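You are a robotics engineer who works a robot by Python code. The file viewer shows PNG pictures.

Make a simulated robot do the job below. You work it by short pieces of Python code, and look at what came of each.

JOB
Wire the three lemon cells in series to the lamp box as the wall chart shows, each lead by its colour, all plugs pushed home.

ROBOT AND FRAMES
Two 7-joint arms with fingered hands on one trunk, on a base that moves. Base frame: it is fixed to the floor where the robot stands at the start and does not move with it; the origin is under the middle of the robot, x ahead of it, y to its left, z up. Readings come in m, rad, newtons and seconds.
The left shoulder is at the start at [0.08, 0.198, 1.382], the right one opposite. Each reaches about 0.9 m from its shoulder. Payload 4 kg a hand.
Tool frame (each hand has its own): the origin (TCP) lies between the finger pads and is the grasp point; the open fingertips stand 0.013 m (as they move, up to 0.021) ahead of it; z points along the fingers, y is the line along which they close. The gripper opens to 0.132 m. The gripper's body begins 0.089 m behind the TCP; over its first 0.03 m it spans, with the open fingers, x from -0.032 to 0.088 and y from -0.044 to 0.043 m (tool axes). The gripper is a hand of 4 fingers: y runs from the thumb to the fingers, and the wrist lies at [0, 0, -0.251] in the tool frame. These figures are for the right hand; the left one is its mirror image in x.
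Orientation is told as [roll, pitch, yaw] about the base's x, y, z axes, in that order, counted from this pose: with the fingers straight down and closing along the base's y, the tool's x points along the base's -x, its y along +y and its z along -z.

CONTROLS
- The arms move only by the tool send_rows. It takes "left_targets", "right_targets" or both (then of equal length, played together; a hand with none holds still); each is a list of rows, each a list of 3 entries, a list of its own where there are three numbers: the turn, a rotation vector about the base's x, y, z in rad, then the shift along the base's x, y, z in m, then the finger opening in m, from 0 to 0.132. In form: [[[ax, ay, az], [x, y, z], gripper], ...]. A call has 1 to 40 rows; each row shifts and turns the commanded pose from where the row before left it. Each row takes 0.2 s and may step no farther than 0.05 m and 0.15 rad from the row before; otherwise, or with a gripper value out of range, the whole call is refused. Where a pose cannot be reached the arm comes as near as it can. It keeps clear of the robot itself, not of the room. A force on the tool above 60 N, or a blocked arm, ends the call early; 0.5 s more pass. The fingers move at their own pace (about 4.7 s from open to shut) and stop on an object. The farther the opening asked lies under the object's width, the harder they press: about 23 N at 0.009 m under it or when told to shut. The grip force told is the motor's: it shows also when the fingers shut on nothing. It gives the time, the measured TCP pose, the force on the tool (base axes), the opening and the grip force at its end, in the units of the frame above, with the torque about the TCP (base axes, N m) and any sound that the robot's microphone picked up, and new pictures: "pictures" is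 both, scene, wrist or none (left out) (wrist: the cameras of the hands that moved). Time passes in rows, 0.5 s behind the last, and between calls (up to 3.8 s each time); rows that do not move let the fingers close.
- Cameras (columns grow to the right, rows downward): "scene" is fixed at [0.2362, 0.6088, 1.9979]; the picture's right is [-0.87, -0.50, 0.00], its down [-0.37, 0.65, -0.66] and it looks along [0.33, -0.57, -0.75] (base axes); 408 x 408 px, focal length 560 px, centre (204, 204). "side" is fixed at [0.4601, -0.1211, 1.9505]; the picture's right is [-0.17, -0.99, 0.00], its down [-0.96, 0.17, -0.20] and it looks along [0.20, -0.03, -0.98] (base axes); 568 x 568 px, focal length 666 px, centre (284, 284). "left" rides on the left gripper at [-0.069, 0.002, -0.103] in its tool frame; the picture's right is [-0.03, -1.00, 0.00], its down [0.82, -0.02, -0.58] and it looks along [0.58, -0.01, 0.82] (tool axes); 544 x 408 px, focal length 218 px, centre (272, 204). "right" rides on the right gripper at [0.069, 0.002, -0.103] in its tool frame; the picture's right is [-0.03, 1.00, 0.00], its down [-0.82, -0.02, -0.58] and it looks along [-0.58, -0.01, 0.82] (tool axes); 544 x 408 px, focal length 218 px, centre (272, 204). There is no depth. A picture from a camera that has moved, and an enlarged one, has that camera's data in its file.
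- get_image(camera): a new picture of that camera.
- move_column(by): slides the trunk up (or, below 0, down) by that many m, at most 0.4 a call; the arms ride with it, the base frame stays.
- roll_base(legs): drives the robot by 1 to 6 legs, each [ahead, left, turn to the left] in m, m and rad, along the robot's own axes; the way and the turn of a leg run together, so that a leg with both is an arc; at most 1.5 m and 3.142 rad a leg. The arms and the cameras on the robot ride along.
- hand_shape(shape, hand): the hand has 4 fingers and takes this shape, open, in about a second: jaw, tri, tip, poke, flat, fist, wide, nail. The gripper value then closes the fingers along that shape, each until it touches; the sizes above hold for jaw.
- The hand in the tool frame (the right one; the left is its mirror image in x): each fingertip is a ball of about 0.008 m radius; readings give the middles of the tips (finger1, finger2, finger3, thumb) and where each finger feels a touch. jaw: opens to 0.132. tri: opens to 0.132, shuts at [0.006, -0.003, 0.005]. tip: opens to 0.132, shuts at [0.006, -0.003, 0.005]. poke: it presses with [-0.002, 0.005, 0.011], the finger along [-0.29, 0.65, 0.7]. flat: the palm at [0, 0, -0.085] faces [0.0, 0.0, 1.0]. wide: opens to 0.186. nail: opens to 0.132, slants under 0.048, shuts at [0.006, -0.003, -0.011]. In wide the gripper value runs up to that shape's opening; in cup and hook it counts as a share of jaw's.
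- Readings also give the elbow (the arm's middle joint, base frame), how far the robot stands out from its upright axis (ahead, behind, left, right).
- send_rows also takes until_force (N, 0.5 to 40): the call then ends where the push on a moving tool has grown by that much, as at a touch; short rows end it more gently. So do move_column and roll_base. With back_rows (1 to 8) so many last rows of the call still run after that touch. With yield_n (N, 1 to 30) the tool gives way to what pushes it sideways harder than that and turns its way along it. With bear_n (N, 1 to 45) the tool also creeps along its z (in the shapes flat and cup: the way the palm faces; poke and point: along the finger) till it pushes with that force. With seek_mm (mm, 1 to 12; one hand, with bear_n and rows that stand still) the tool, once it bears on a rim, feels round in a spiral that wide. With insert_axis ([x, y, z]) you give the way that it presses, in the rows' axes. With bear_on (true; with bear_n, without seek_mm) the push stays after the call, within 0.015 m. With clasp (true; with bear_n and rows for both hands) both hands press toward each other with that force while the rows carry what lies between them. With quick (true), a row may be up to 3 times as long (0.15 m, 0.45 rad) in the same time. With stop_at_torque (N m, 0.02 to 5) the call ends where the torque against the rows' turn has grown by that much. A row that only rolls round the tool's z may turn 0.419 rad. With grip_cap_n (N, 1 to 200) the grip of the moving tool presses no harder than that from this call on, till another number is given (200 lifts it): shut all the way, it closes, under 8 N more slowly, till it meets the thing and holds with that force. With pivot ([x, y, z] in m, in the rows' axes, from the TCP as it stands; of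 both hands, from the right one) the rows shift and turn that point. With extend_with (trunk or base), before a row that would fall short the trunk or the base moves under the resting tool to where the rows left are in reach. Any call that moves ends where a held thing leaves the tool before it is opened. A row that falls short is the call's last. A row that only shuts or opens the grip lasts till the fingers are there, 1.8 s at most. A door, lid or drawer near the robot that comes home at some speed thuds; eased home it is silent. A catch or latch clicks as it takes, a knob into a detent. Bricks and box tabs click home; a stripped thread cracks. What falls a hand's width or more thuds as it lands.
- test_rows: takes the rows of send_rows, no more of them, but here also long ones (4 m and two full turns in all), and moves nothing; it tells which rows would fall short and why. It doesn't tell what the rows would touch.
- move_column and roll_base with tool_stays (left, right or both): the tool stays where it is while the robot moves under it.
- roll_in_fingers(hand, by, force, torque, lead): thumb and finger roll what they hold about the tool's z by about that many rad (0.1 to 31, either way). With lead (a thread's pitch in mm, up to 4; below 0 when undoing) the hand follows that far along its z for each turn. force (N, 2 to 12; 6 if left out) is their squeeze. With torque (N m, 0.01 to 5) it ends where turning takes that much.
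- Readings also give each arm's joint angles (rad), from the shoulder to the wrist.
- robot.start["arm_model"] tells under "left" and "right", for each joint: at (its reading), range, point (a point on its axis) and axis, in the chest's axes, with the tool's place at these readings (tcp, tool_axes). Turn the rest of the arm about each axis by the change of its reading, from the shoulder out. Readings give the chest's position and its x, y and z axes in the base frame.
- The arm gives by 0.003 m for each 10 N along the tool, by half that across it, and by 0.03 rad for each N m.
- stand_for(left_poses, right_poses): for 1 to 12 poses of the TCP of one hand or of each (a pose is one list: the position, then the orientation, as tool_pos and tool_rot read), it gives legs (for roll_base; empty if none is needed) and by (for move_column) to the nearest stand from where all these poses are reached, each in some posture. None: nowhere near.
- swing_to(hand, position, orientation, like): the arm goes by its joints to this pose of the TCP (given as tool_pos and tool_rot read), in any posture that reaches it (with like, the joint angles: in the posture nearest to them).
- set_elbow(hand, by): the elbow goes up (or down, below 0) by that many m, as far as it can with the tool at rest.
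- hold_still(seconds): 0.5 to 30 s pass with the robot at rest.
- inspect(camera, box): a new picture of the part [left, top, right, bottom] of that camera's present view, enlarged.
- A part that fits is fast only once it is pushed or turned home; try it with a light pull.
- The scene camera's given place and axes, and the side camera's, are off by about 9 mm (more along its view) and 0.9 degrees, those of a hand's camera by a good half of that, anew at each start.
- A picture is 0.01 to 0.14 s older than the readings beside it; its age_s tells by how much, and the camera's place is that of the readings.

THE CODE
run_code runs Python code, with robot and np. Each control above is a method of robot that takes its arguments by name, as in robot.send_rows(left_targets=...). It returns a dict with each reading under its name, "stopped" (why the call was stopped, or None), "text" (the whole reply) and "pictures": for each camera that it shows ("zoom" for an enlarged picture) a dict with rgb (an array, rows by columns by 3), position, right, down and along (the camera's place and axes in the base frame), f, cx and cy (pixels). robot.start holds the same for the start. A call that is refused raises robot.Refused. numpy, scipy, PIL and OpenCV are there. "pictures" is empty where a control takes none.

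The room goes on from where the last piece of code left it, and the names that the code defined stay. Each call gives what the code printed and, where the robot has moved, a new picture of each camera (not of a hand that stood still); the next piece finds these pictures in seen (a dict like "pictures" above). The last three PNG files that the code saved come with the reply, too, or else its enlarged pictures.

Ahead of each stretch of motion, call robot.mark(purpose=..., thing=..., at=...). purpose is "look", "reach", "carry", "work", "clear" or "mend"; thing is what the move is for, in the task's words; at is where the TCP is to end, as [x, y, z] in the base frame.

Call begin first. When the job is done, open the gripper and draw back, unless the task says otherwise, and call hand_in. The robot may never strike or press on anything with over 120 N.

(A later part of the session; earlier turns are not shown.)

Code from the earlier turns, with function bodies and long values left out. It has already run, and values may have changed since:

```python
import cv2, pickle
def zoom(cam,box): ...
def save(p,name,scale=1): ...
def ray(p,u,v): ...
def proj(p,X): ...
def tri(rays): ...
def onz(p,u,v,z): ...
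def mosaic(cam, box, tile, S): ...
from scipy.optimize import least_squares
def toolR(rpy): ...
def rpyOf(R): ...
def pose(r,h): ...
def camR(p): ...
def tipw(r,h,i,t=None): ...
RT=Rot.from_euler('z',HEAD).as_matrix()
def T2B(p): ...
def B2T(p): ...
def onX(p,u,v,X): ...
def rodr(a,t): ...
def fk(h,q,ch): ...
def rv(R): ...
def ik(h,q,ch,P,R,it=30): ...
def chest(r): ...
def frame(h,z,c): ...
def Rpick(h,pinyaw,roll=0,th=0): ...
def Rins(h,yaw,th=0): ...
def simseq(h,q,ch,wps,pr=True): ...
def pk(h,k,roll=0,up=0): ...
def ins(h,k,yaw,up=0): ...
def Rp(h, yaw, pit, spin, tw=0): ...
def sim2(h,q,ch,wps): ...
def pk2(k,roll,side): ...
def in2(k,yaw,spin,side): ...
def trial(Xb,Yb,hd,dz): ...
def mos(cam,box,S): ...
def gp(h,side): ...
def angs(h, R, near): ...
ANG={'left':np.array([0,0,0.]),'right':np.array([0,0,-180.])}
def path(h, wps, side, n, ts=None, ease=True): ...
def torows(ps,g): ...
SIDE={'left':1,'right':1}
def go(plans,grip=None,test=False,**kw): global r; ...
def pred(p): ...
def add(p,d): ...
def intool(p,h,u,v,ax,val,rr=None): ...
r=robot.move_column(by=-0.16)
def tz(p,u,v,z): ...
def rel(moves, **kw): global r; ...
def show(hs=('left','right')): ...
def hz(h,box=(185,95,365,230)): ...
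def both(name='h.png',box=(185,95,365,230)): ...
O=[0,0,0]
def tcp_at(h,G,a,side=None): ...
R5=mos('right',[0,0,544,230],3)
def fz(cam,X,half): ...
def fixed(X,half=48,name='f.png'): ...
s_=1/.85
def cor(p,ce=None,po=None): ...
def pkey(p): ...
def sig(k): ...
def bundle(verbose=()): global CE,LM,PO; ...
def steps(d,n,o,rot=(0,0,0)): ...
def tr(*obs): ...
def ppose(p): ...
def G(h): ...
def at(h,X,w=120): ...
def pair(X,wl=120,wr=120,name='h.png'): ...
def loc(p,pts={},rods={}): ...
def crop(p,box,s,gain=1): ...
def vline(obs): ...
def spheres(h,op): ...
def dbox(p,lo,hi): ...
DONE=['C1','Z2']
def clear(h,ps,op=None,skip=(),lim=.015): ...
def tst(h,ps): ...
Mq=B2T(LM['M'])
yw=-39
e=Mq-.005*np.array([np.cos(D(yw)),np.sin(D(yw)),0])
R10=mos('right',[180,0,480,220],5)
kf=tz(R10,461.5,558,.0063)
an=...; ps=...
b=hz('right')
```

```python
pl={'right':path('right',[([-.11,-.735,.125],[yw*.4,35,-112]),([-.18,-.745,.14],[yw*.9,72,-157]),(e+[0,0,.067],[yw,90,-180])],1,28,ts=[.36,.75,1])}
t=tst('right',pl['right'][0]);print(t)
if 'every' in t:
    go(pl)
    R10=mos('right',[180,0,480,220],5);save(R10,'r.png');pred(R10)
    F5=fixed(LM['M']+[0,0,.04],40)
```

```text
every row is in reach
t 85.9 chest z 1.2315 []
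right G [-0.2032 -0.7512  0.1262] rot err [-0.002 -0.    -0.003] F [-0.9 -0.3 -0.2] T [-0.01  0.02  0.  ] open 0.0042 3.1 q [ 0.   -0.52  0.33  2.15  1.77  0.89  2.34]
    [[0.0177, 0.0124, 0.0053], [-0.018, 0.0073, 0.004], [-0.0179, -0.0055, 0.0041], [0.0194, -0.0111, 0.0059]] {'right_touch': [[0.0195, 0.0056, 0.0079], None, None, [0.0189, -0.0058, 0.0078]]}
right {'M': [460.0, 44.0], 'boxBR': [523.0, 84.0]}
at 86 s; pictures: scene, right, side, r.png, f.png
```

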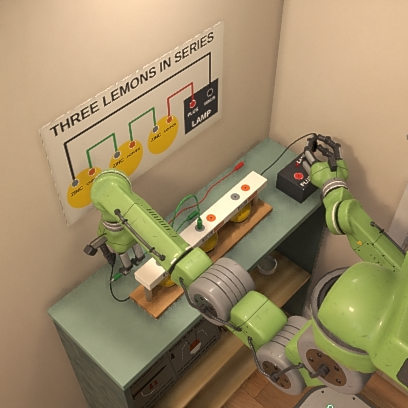

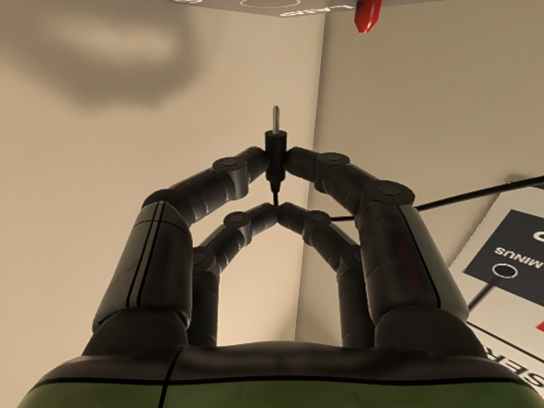

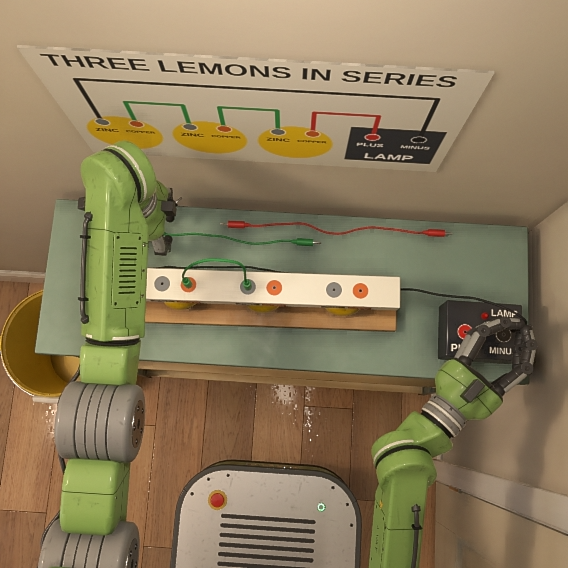

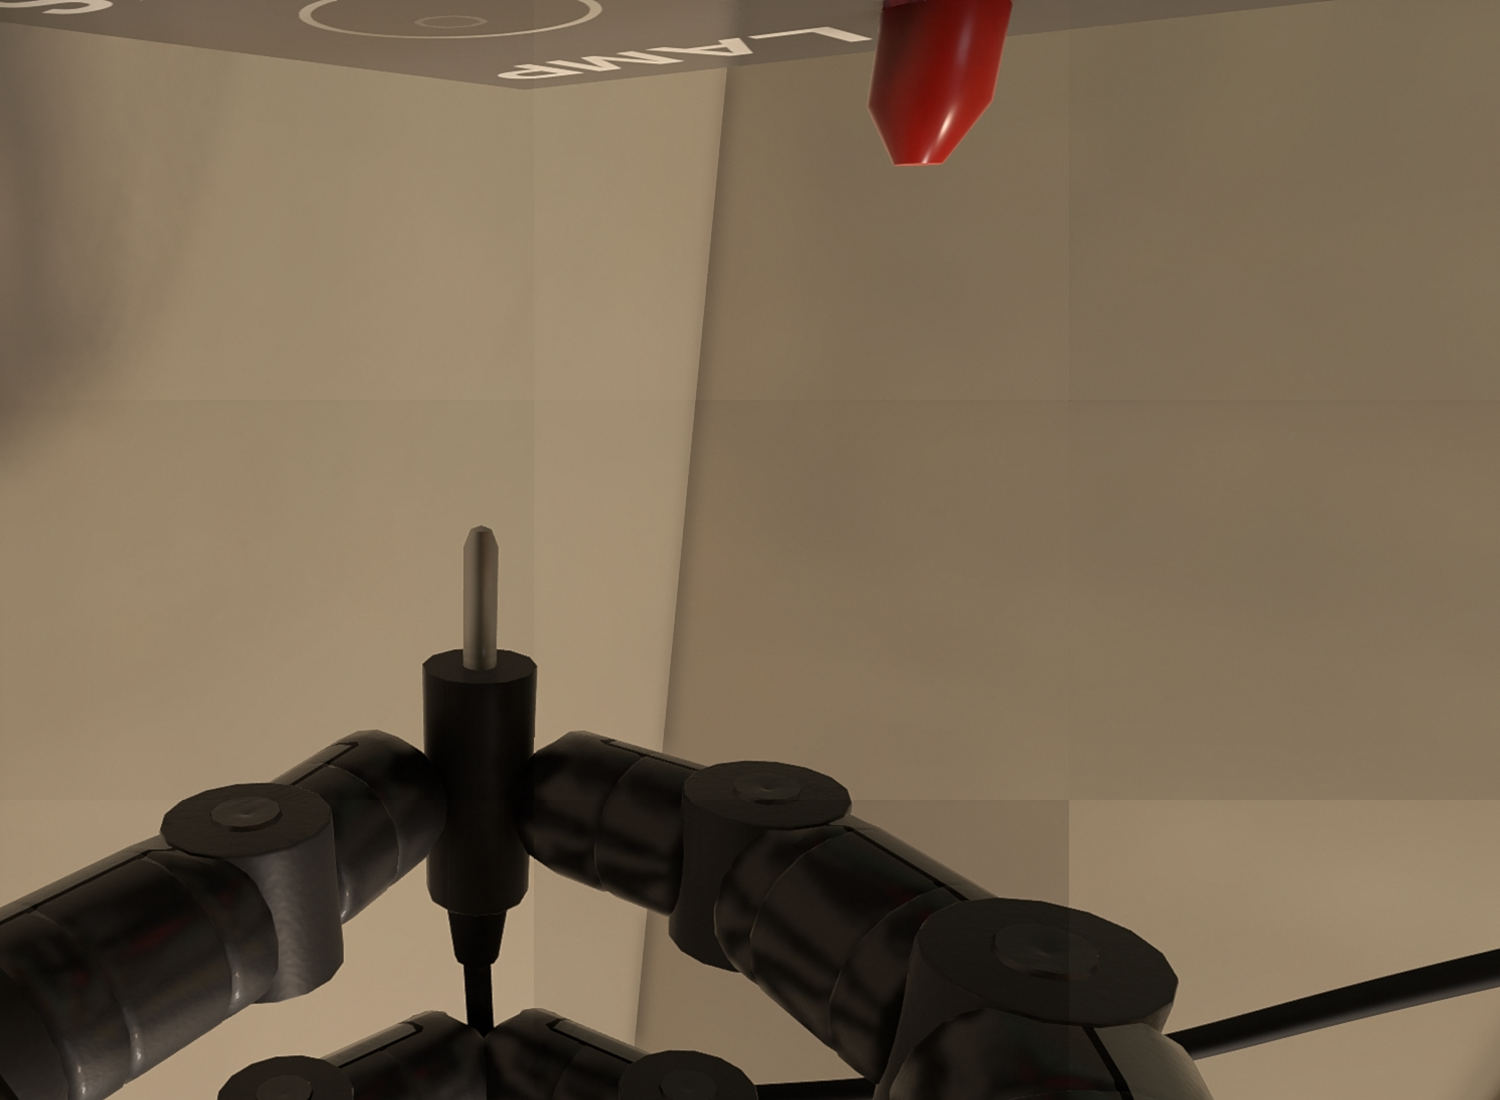

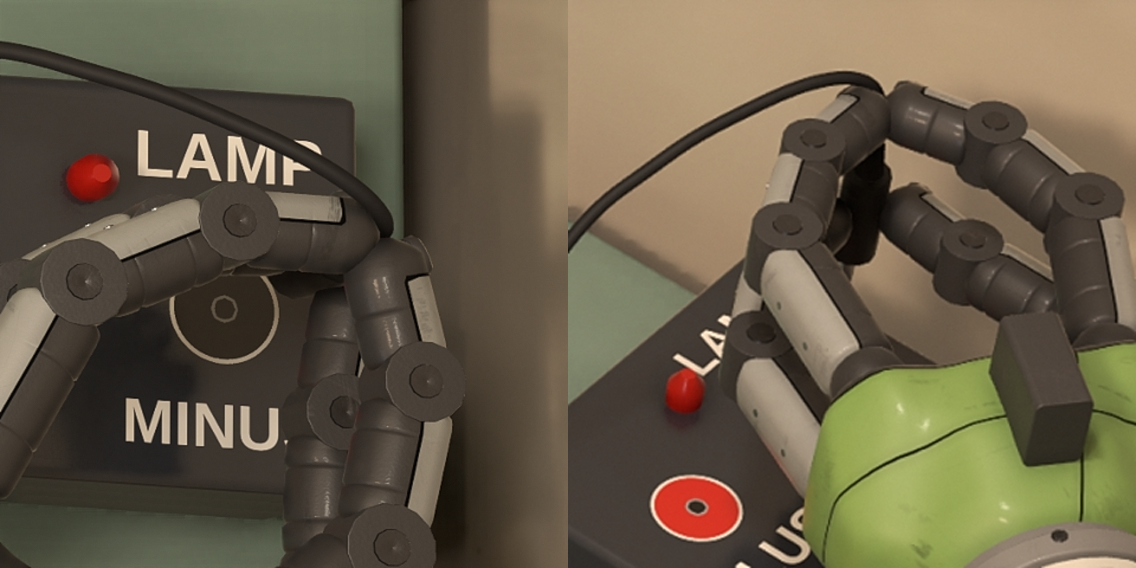

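```python
def fitplug(p,tip,face,tail,w,minor=None,L=(.0137,.0372,.0122),extra=[]):
    q=cor(p);o,d=ray(q,*face);x0=np.r_[o+d*.118,0,0]
    def un(x):
        ax=np.array([x[3],x[4],1.]);ax/=np.linalg.norm(ax);return x[:3],ax
    def res(x):
        c,ax=un(x);s=.0001*q['f']/.11
        e1=np.cross(ax,[1,0,0]);e1/=np.linalg.norm(e1);e2=np.cross(ax,e1);an=np.linspace(0,6.283,90)
        ring=proj(q,c+L[2]/2*(np.outer(np.cos(an),e1)+np.outer(np.sin(an),e2)))
        out=[(proj(q,c-ax*L[0])-tip)/s/2,(proj(q,c)-face)/s/1.5,(proj(q,c+ax*L[1])-tail)/s/2,[(np.ptp(ring[:,0])-w)/s]]
        if minor: out.append([(np.ptp(ring[:,1])-minor)/s/2])
        for pp,hh,u,v in extra:
            oo,dd=ray(cor(pp),u,v);out.append(np.cross(c+ax*hh-oo,dd)/.0004)
        return np.concatenate(out)
    s=least_squares(res,x0,x_scale=[.001]*3+[.03]*2);c,ax=un(s.x)
    print('tip',B2T(c-ax*L[0]).round(4),'face',B2T(c).round(4),'axis',(RT.T@ax).round(3),'res',s.fun.round(1));return B2T(c-ax*L[0]),RT.T@ax
print('check on green, stereo tip',B2T(LM['aRt']).round(4))
fitplug(R5,(701*s_,860.5*s_-690),(702*s_,929*s_-690),(705*s_,1077*s_-690),89.5*.75,27*.75)
def ringw(p,X,dia=.024):
    an=np.linspace(0,6.283,180);u=proj(cor(p),X+dia/2*np.c_[np.cos(an),np.sin(an),0*an]);return u[:,0].min().round(1),u[:,0].max().round(1)
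print(ringw(F5[0],LM['M']),proj(cor(F5[0]),LM['M']),ringw(R10,LM['M']))
loc(R10,{'M':(451,22)});print(ringw(R10,LM['M']),proj(cor(R10),LM['boxBR']))
tp,ax=fitplug(R10,(480.5,528),(480,666.5),(476,957),114,33);print(Mq.round(4))
im=F5[0]['rgb'].copy()
def drawplug(im,p,tp,ax):
    an=np.linspace(0,6.283,40)
    for hh,rad in ((0,.001),(.0137,.006),(.0417,.006)):
        pts=np.array([T2B(tp+ax*hh+rad*np.array([np.cos(t),np.sin(t),0])) for t in an]);cv2.polylines(im,[(proj(cor(p),pts)*8-4).astype(np.int32)],True,(0,255,255),1,cv2.LINE_AA,3)
F6=fixed(T2B(tp+[0,0,.02]),20);im=np.clip(F6[0]['rgb']*2.,0,255).astype(np.uint8)
for p in F6: drawplug(im,p,tp,ax)
save(im,'f.png')
```

```text
check on green, stereo tip [-0.1566 -0.3521  0.1571]
tip [-0.156  -0.352   0.1571] face [-0.1562 -0.3518  0.1708] axis [-0.013  0.012  1.   ] res [-0.2 -0.1  0.2  0.  -0.1  0.1 -0.2  0.2]
(np.float64(169.8), np.float64(278.7)) [224.24095088 308.59366408] (np.float64(314.8), np.float64(605.9))
loc right [ 0.0006  0.0003  0.0013  0.0001 -0.0004  0.0001] [0.2 0.3]
(np.float64(304.6), np.float64(598.5)) [517.64014152  69.82537973]
tip [-0.1983 -0.7524  0.0989] face [-0.1985 -0.7526  0.1126] axis [-0.012 -0.009  1.   ] res [ 0.3  0.3 -0.3 -0.8  0.1  0.8 -0.8  1. ]
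[-0.1981 -0.7556  0.0607]
at 86 s; pictures: f.png
```

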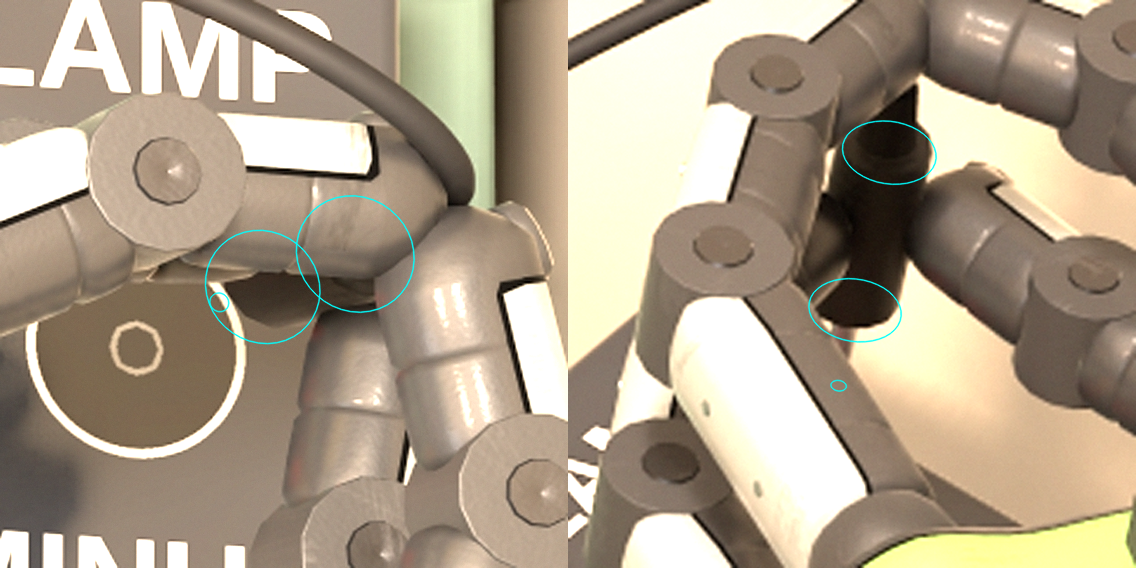

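```python
f_=tr((F6[0],283,270),(F6[1],858,297),(R10,480,666.5));print(f_)
d=Mq-f_[0];print(d)
rel({'right':steps([d[0],d[1],-.033],6,.003)})
def overlay(tp,ax,half=20,gain=2.):
    F=fixed(T2B(tp+[0,0,.015]),half);im=np.clip(F[0]['rgb']*gain,0,255).astype(np.uint8)
    for p in F: drawplug(im,p,tp,ax)
    save(im,'f.png');return F
F6=overlay(Mq+[0,0,.005],np.array([0,0,1.]))
R11=mos('right',[0,0,544,220],2.5);save(R11,'r.png');pred(R11)
```

```text
(array([-0.197 , -0.7542,  0.1133]), array([0.0004, 0.0006, 0.0004]))
[-0.00108838 -0.00141822 -0.05258978]
t 87.4 chest z 1.2315 []
right G [-0.2025 -0.7543  0.0943] rot err [-0.003 -0.001 -0.005] F [0.1 0.  0.2] T [0. 0. 0.] open 0.0042 3.4 q [ 0.02 -0.5   0.26  2.1   1.69  0.83  2.5 ]
    [[0.0177, 0.0124, 0.0053], [-0.018, 0.0073, 0.004], [-0.0179, -0.0055, 0.0041], [0.0194, -0.0111, 0.0059]] {'right_touch': [[0.0193, 0.0064, 0.0083], None, None, [0.0189, -0.0051, 0.0075]]}
right {'P': [1028.0, 282.0], 'M': [693.0, 240.0], 'boxBL': [1285.0, 227.0], 'boxBR': [717.0, 193.0], 'boxFR': [431.0, 242.0]}
at 88 s; pictures: scene, right, side, f.png, r.png
```

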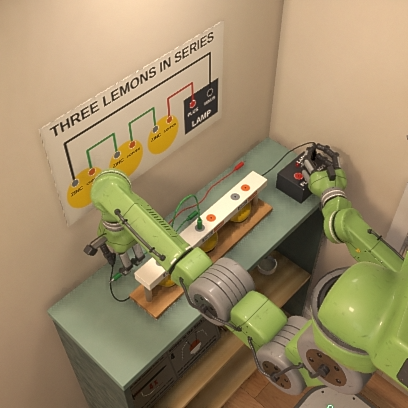

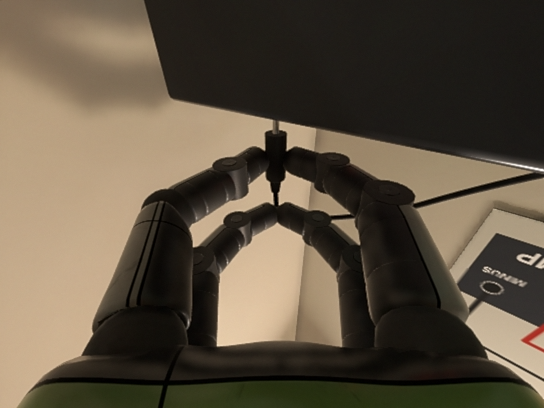

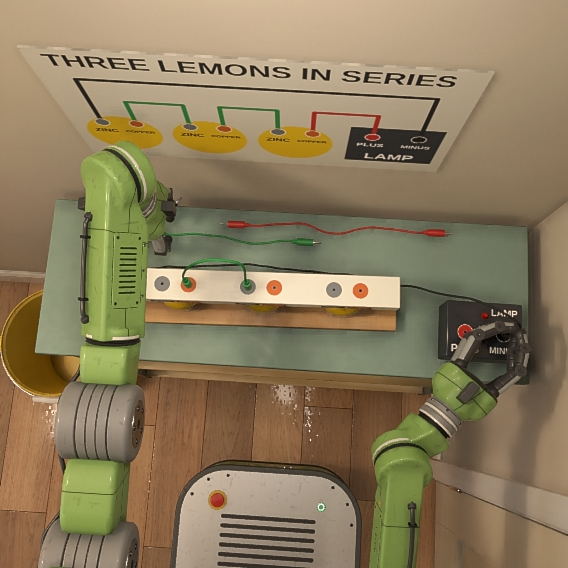

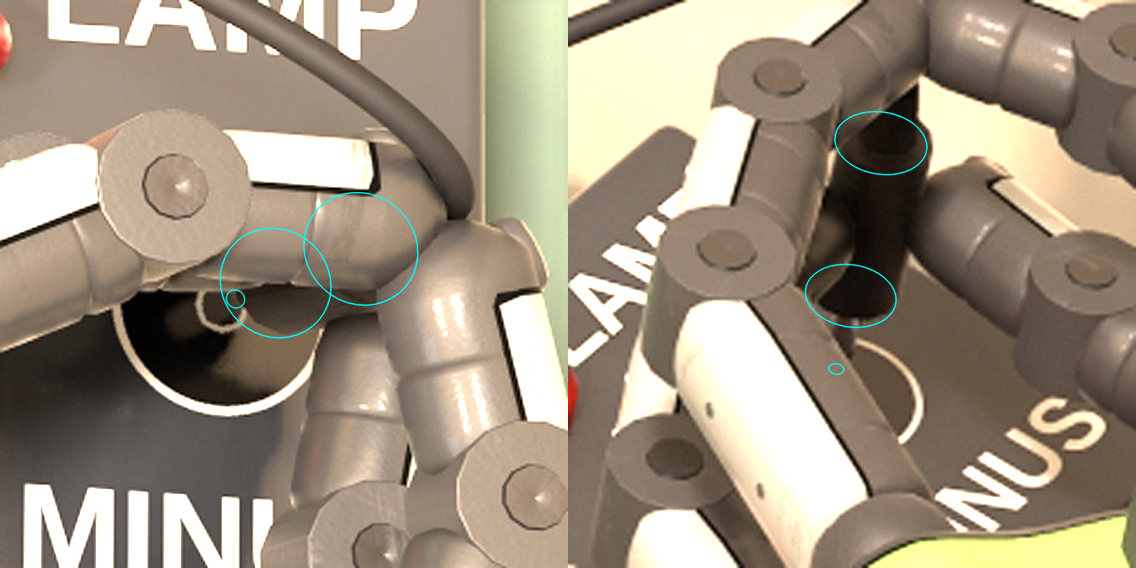

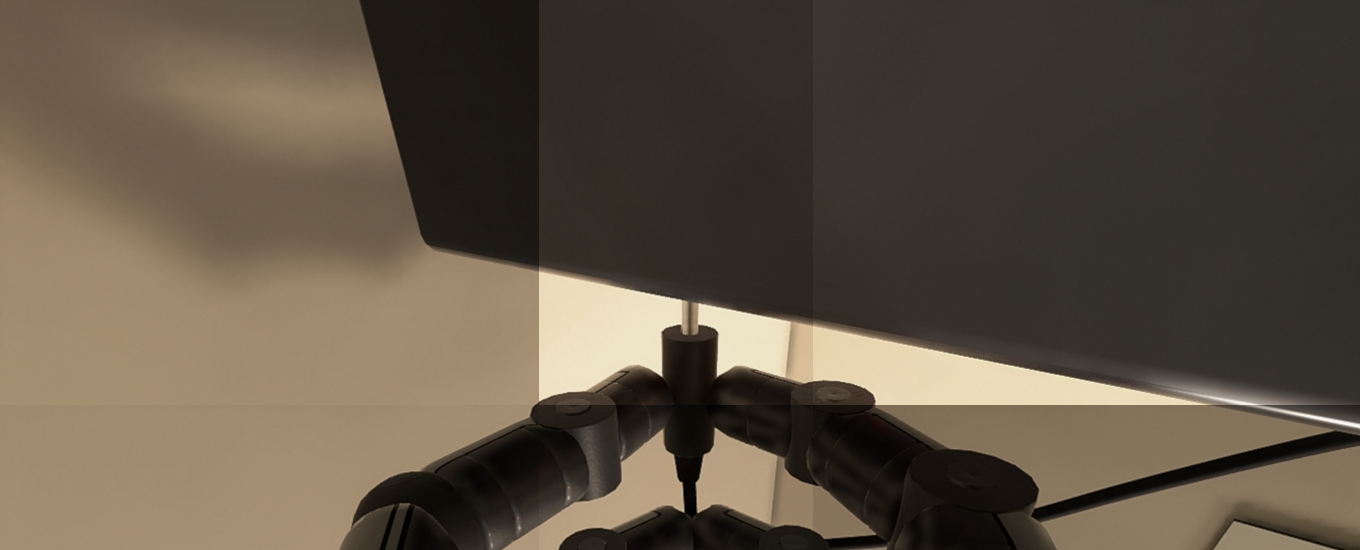

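```python
robot.mark(purpose='work',thing='black plug into minus socket',at=tcp_at('right',Mq+[0,0,.016],[yw,90,-180]))
rel({'right':steps([-.0002,.0009,-.003],2,.003)+steps([0,0,-.0075],5,.003)},until_force=2.5)
F6=overlay(Mq+[0,0,-.004],np.array([0,0,1.]))
b=hz('right');save(b,'h.png')
```

```text
t 89.6 chest z 1.2315 ["stopped in row 7 (right hand): the force on the tool changed by as much as was asked; the commanded pose now lies on the row's line, as far along as the tool got"]
right G [-0.2021 -0.7517  0.0853] rot err [-0.003 -0.    -0.005] F [ 0.7 -0.2  1.5] T [-0.01 -0.02 -0.02] open 0.0043 3.6 q [ 0.01 -0.5   0.24  2.08  1.65  0.83  2.54]
    [[0.0178, 0.0115, 0.0059], [-0.018, 0.0073, 0.004], [-0.0179, -0.0055, 0.0041], [0.0194, -0.0111, 0.0059]] {'right_touch': [[0.0178, 0.0064, 0.0081], None, None, [0.0189, -0.0063, 0.0077]]}
at 90 s; pictures: scene, right, side, f.png, h.png
```

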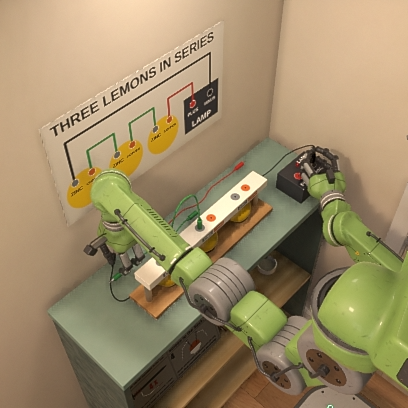

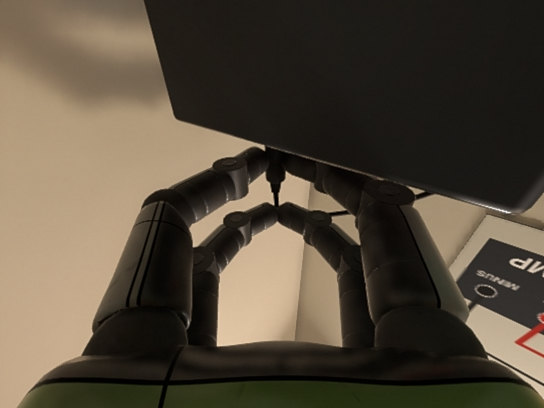

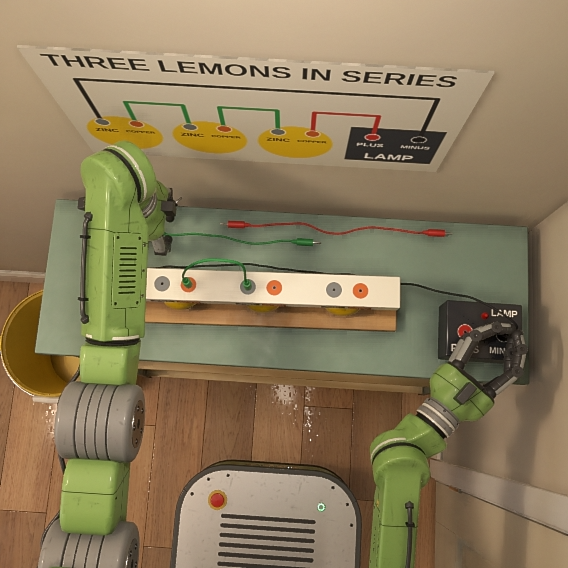

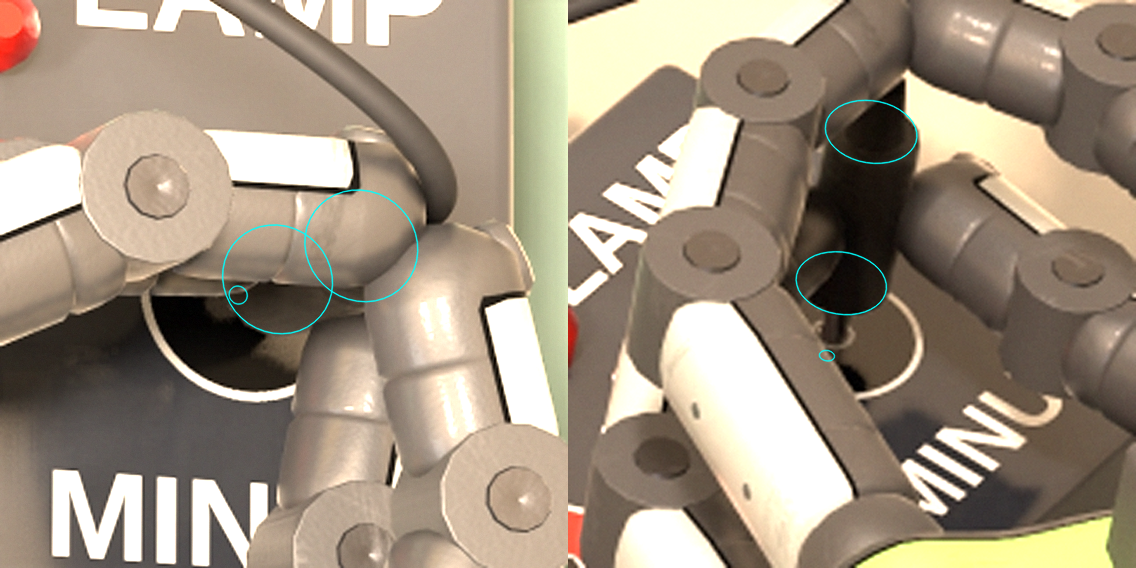

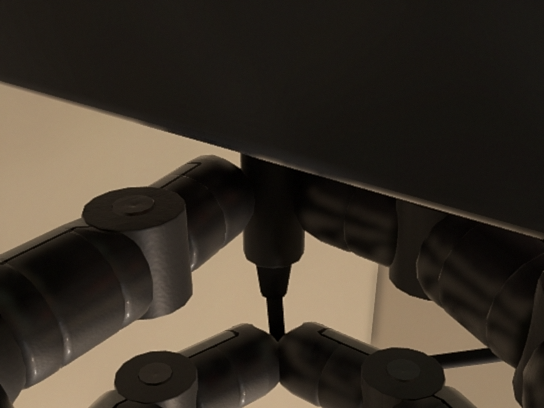

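```python
def firm(h,adv=.0062,up=.0015,op=.012):
    z=RT.T@pose(r,h)[1][:,2];z[2]=0
    rel({h:[(z*adv*w+[0,0,up*w],op) for w in (.15,.45,.4)]+[(O,0)]*3})
def home(h,corr=(0,0)):
    z=RT.T@pose(r,h)[1][:,2];ax=np.cross([0,0,1],z)
    rel({h:steps([*corr,-.002],2,0)+steps([0,0,-.025],12,0,ax*.015)},until_force=16)
firm('right')
F6=overlay(Mq+[0,0,-.004],np.array([0,0,1.]))
```

```text
t 92.7 chest z 1.2316 []
right G [-0.2    -0.7567  0.0873] rot err [-0.006 -0.001 -0.006] F [0.1 0.3 1.2] T [-0.04  0.    0.04] open 0.0029 23.0 q [ 0.02 -0.49  0.24  2.08  1.67  0.81  2.53]
    [[0.0174, 0.0106, 0.004], [-0.0179, 0.0061, 0.0054], [-0.0173, -0.0033, 0.005], [0.0189, -0.0098, 0.0045]] {'right_mean force': [0.21, -0.16, 0.86], 'right_touch': [[0.0191, 0.0061, 0.0048], None, None, [0.0185, -0.0053, 0.0061]]}
at 93 s; pictures: scene, right, side, f.png
```

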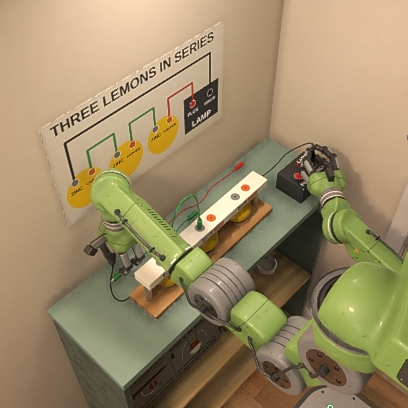

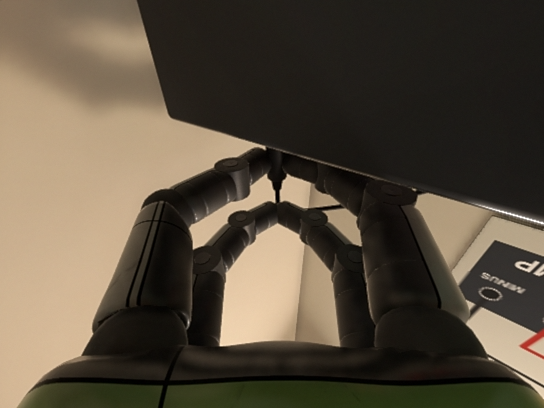

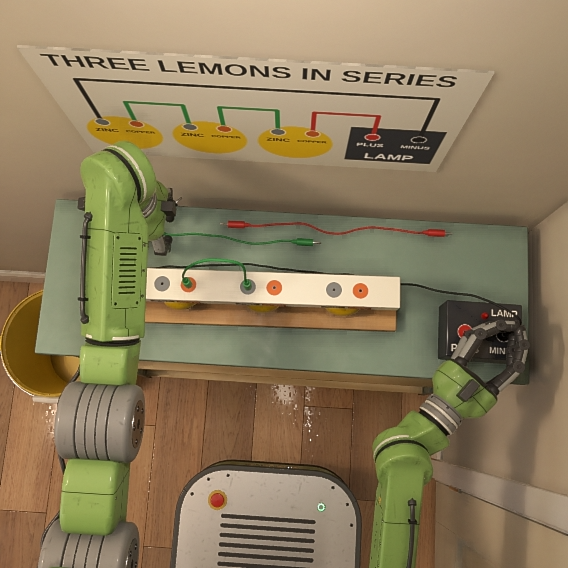

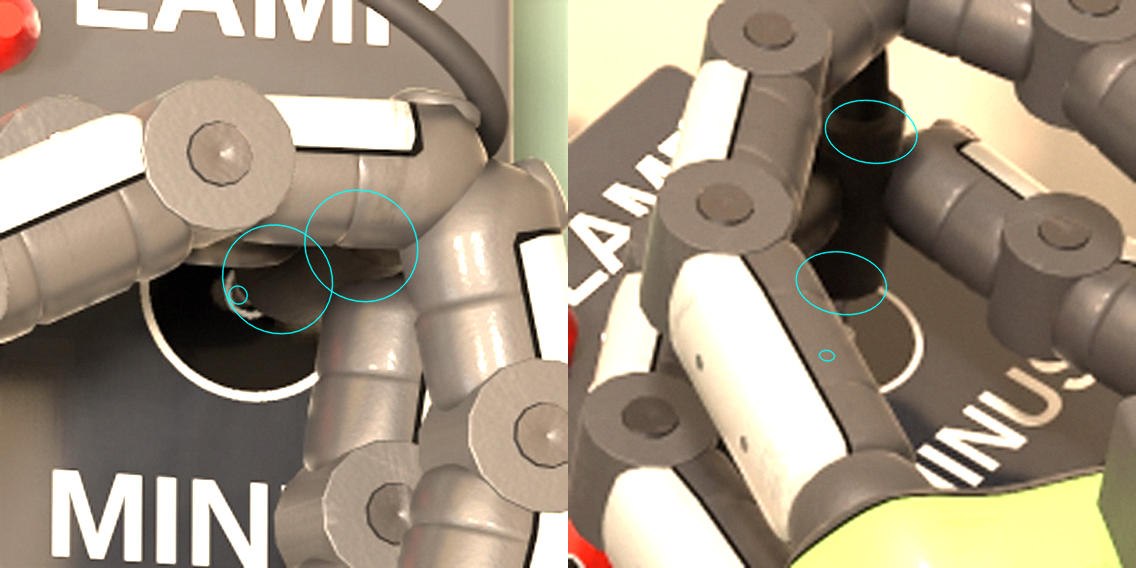

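```python
home('right',(-.0013,.0008))
F6=overlay(Mq+[0,0,-.0137],np.array([0,0,1.]))
```

```text
t 95.7 chest z 1.2307 ['heard: snap', "stopped in row 13 (right hand): the force on the tool changed by as much as was asked; the commanded pose now lies on the row's line, as far along as the tool got"]
right G [-0.2006 -0.7538  0.0757] rot err [ 0.002 -0.004 -0.009] F [-2.7  1.   5. ] T [-0.05  0.01  0.02] open 0.0029 23.0 q [ 0.02 -0.48  0.22  2.06  1.63  0.8   2.59]
    [[0.0174, 0.0106, 0.004], [-0.0183, 0.0055, 0.0041], [-0.0173, -0.0033, 0.005], [0.0173, -0.0098, 0.0047]] {'right_touch': [[0.0174, 0.0058, 0.0056], None, None, [0.0185, -0.005, 0.0064]]}
at 96 s; pictures: scene, right, side, f.png
```

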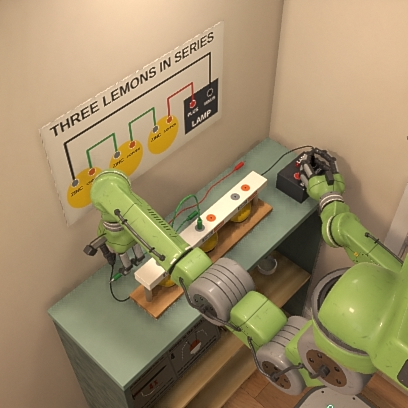

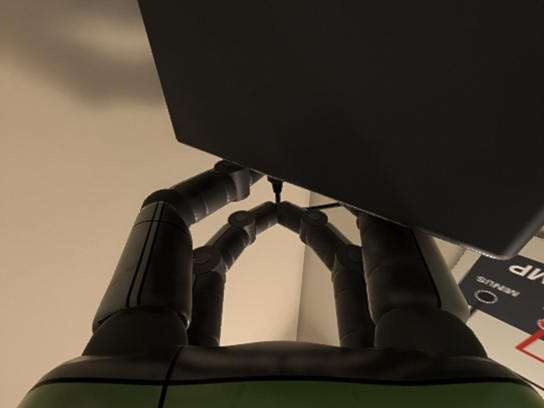

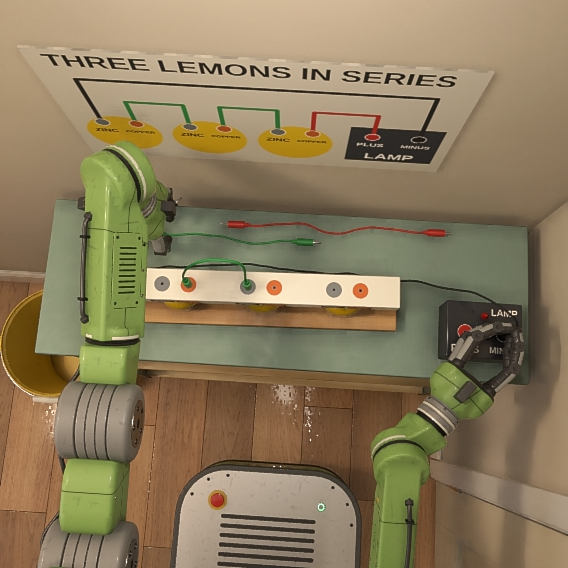

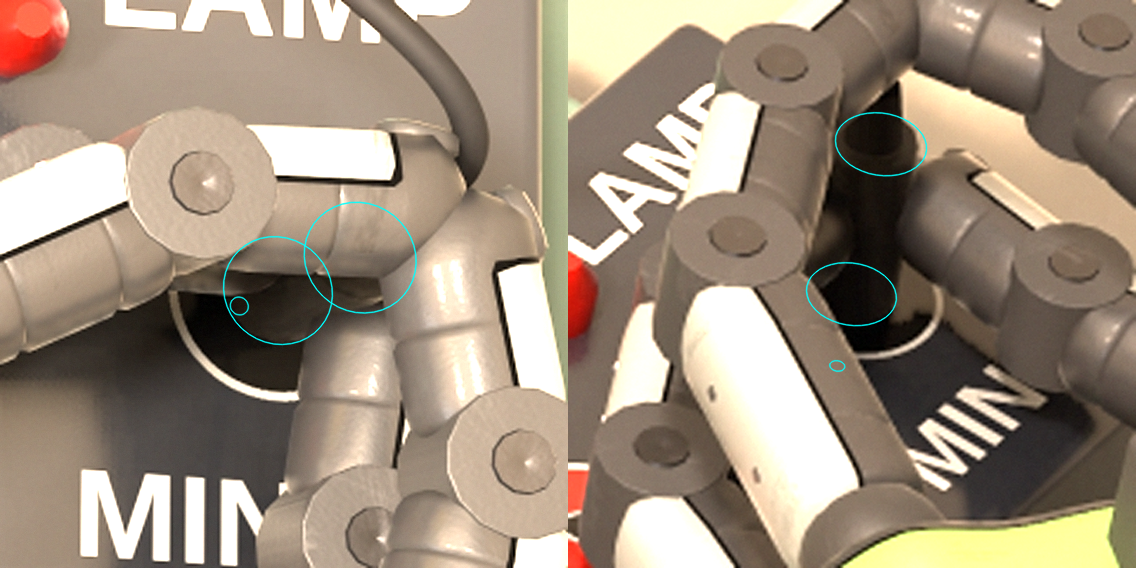

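```python
DONE.append('M')
L12=mos('left',[60,0,460,340],3);save(L12,'l.png')
A12=mos('scene',[85,140,325,320],5);save(A12,'a.png')
```

```text
at 96 s; pictures: l.png, a.png
```

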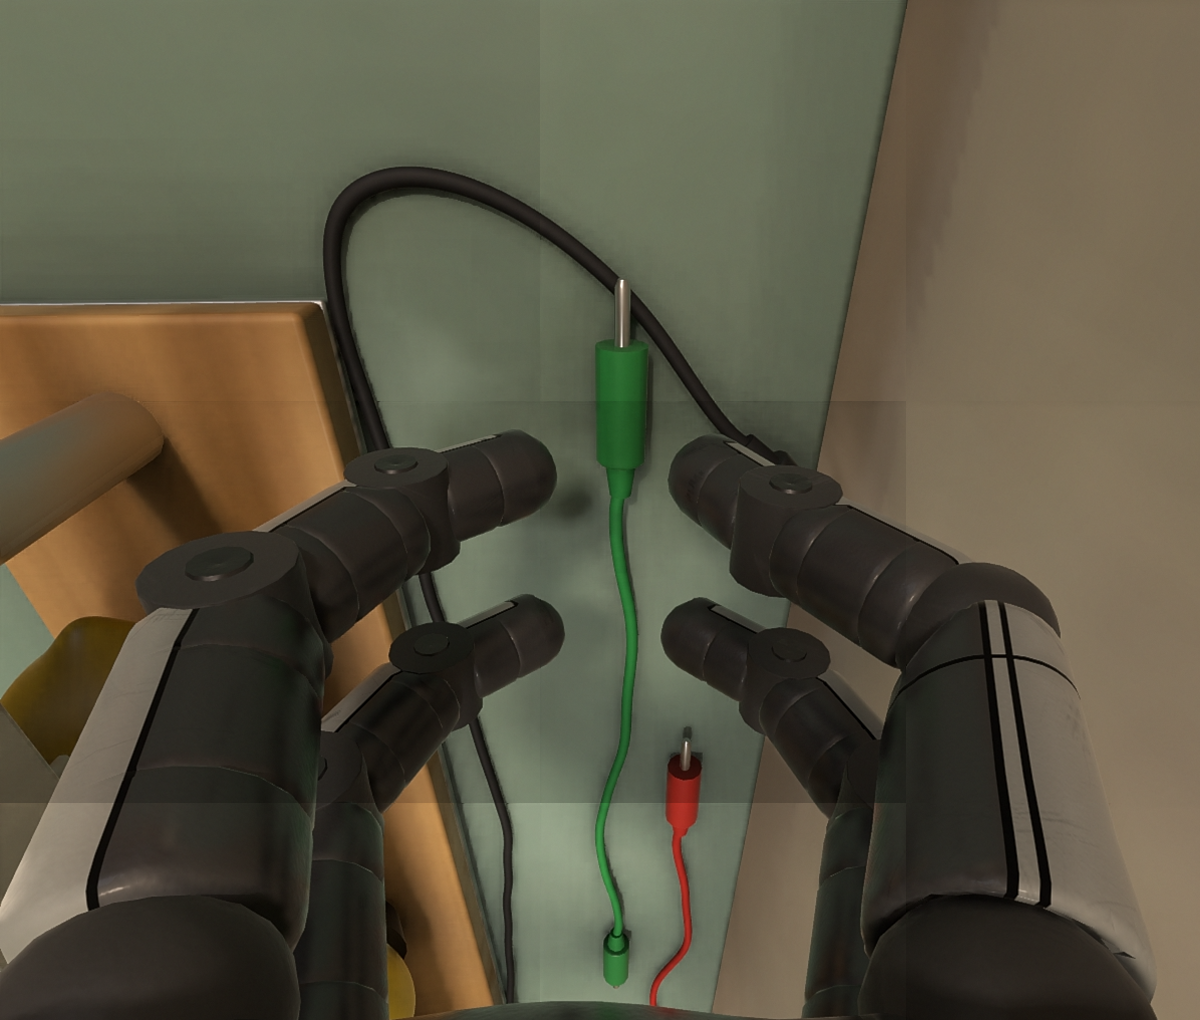

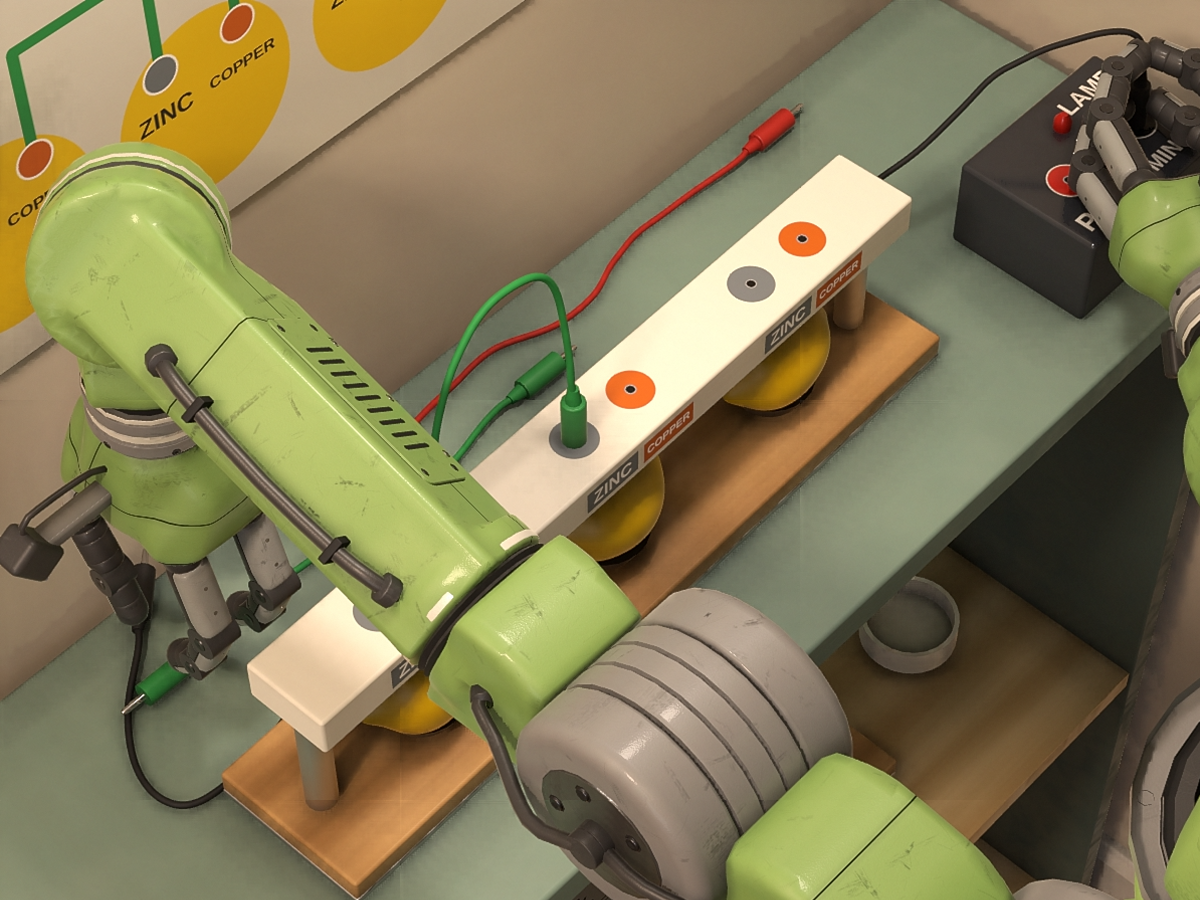

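```python
def release(h,back=.028,up=.006,op=.02):
    z=RT.T@pose(r,h)[1][:,2];z[2]=0
    ps,an=path(h,[(G(h)-z*back+[0,0,up],ANG[h])],1,3)
    go({h:([ps[0]]+ps,an)},{h:op})
robot.mark(purpose='clear',thing='black plug in minus socket',at=tcp_at('right',[-.222,-.736,.082],ANG['right']))
release('right')
pl={'right':path('right',[([-.225,-.61,.19],[-14,68,-157]),([-.085,-.455,.17],[0,22,-100]),([-.055,-.436,.045],[0,2,-90])],1,26,ts=[.3,.73,1])}
t=tst('right',pl['right'][0]);print(t)
if clear('right',pl['right'][0])>.003 and 'every' in t:
    robot.mark(purpose='reach',thing='right plug of the back green lead',at=tcp_at('right',[-.053,-.436,.009],[0,1,-90]))
    go(pl)
    a,b=both(box=(150,40,390,220))
```

```text
t 98.5 chest z 1.2311 []
right G [-0.2237 -0.7393  0.0796] rot err [0.011 0.013 0.004] F [-0.4 -0.2  0.1] T [-0.01 -0.    0.02] open 0.0204 0.0 q [-0.05 -0.56  0.23  2.13  1.61  0.88  2.56]
    [[0.0189, 0.0181, 0.0055], [-0.0183, 0.0178, 0.0055], [-0.0183, -0.0171, 0.0047], [0.0188, -0.0179, 0.0049]] {}
every row is in reach
clear right {'bar': (0.0141, 'fing', 24), 'box': (0.0084, 'fing', 0)}
Traceback (most recent call last):
  File "code64", line 12, in <module>
    go(pl)
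    ~~^^^^
  File "code12", line 45, in go
    r=robot.send_rows(**a,**kw)
Refused: row 12 steps farther than a row can; nothing moved
at 98 s; pictures: scene, right, side
```

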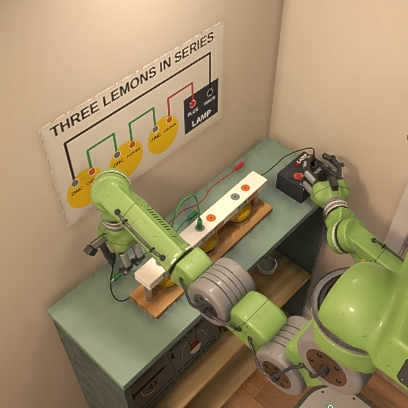

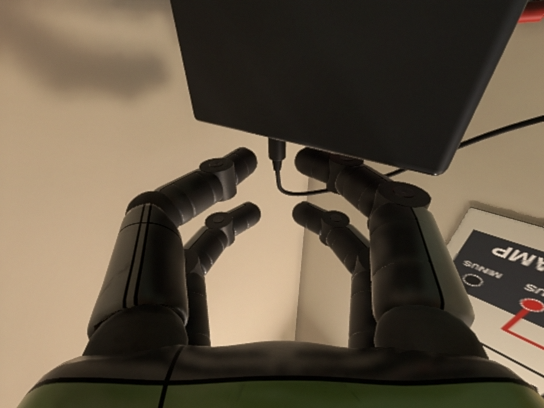

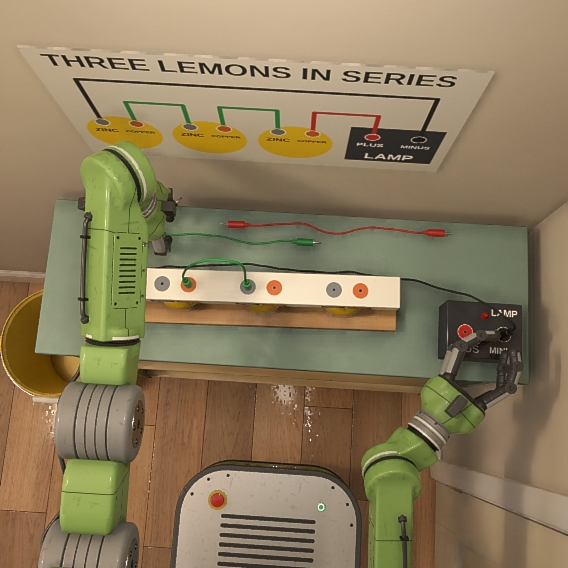

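```python
def auto(specs,lim=.143,n0=6):
    for n in range(n0,41):
        pl={h:path(h,w,SIDE[h],n,ts=ts) for h,(w,ts) in specs.items()}
        rows=[x for h in pl for x in torows(pl[h][0],0)]
        if max(np.linalg.norm(x[0]) for x in rows)<lim and max(np.linalg.norm(x[1]) for x in rows)<.035: break
    print('rows',n);return pl
pl=auto({'right':([([-.225,-.61,.19],[-14,68,-157]),([-.085,-.455,.17],[0,22,-100]),([-.055,-.436,.045],[0,2,-90])],[.28,.76,1])})
if clear('right',pl['right'][0])>.003:
    go(pl)
    a,b=both(box=(150,40,390,220))
```

```text
rows 26
clear right {'bar': (0.0121, 'fing', 24), 'box': (0.0084, 'fing', 0)}
t 104.3 chest z 1.2325 []
right G [-0.0525 -0.4339  0.0458] rot err [0.004 0.004 0.004] F [-0.2  0.4 -0.1] T [-0.03 -0.02  0.  ] open 0.0204 0.1 q [-0.3   0.67  0.8   0.34  2.35  2.22 -0.49]
    [[0.0189, 0.0181, 0.0055], [-0.0183, 0.0178, 0.0055], [-0.0183, -0.0171, 0.0047], [0.0188, -0.0179, 0.0049]] {}
at 104 s; pictures: scene, right, side, h.png
```

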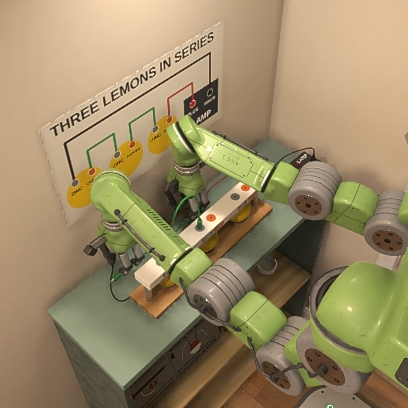

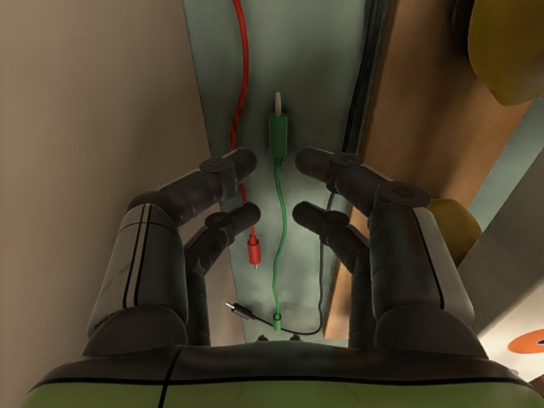

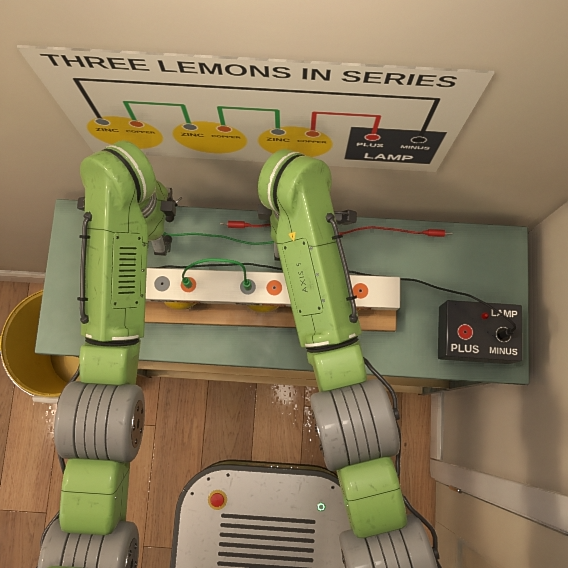

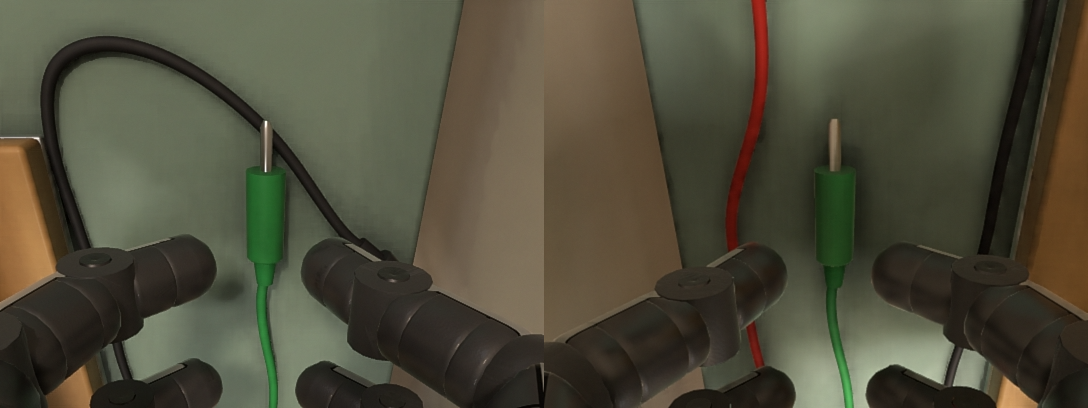

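```python
fl=tz(a,266.5,171,.0062);fr=tz(b,835-544,170,.0062);print(fl.round(4),tz(a,265,260,.0062).round(4),fr.round(4),tz(b,834-544,262,.0062).round(4))
K1=hz('right',(210,285,300,353));K2=fz('side',T2B([-.005,-.195,.006]),24);save(np.hstack([K1['rgb'],K2['rgb'][80:488]]),'k.png')
pl={'left':path('left',[([fl[0]-.0005,fl[1]-.0165,.0092],[0,1,90])],1,7),'right':path('right',[([fr[0],fr[1]+.015,.0092],[0,1,-90])],1,7)}
for h in pl: clear(h,pl[h][0],op=.017,skip=['table'])
go(pl,{'left':.0165,'right':.0165},until_force=6)
both();
```

```text
[-0.0529 -0.1591  0.0062] [-0.0531 -0.1873  0.0062] [-0.0532 -0.4506  0.0062] [-0.053  -0.4217  0.0062]
clear left {}
clear right {'board': (0.0148, 'fing', 7)}
t 106.5 chest z 1.2326 []
left G [-0.054  -0.1768  0.0109] rot err [ 0.002 -0.004 -0.003] F [-0.2  0.8  0.3] T [ 0.    0.   -0.02] open 0.0173 0.1 q [-0.    0.48  0.91  0.4   2.36  2.2  -0.78]
    [[-0.0177, 0.0159, 0.0053], [0.0181, 0.0156, 0.0047], [0.0181, -0.0167, 0.0059], [-0.0181, -0.0156, 0.0047]] {}
right G [-0.0533 -0.435   0.0089] rot err [-0.002 -0.003 -0.006] F [ 0.7 -0.5  1.3] T [ 0.03 -0.01  0.  ] open 0.0164 0.2 q [-0.3   0.66  0.7   0.38  2.4   2.13 -0.43]
    [[0.018, 0.0164, 0.0048], [-0.0178, 0.0163, 0.0058], [-0.0181, -0.0157, 0.0061], [0.0191, -0.016, 0.0052]] {'right_touch': [None, [-0.019, 0.0146, 0.0133], [-0.0189, -0.0152, 0.0154], None]}
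at 107 s; pictures: scene, right, left, side, k.png, h.png
```

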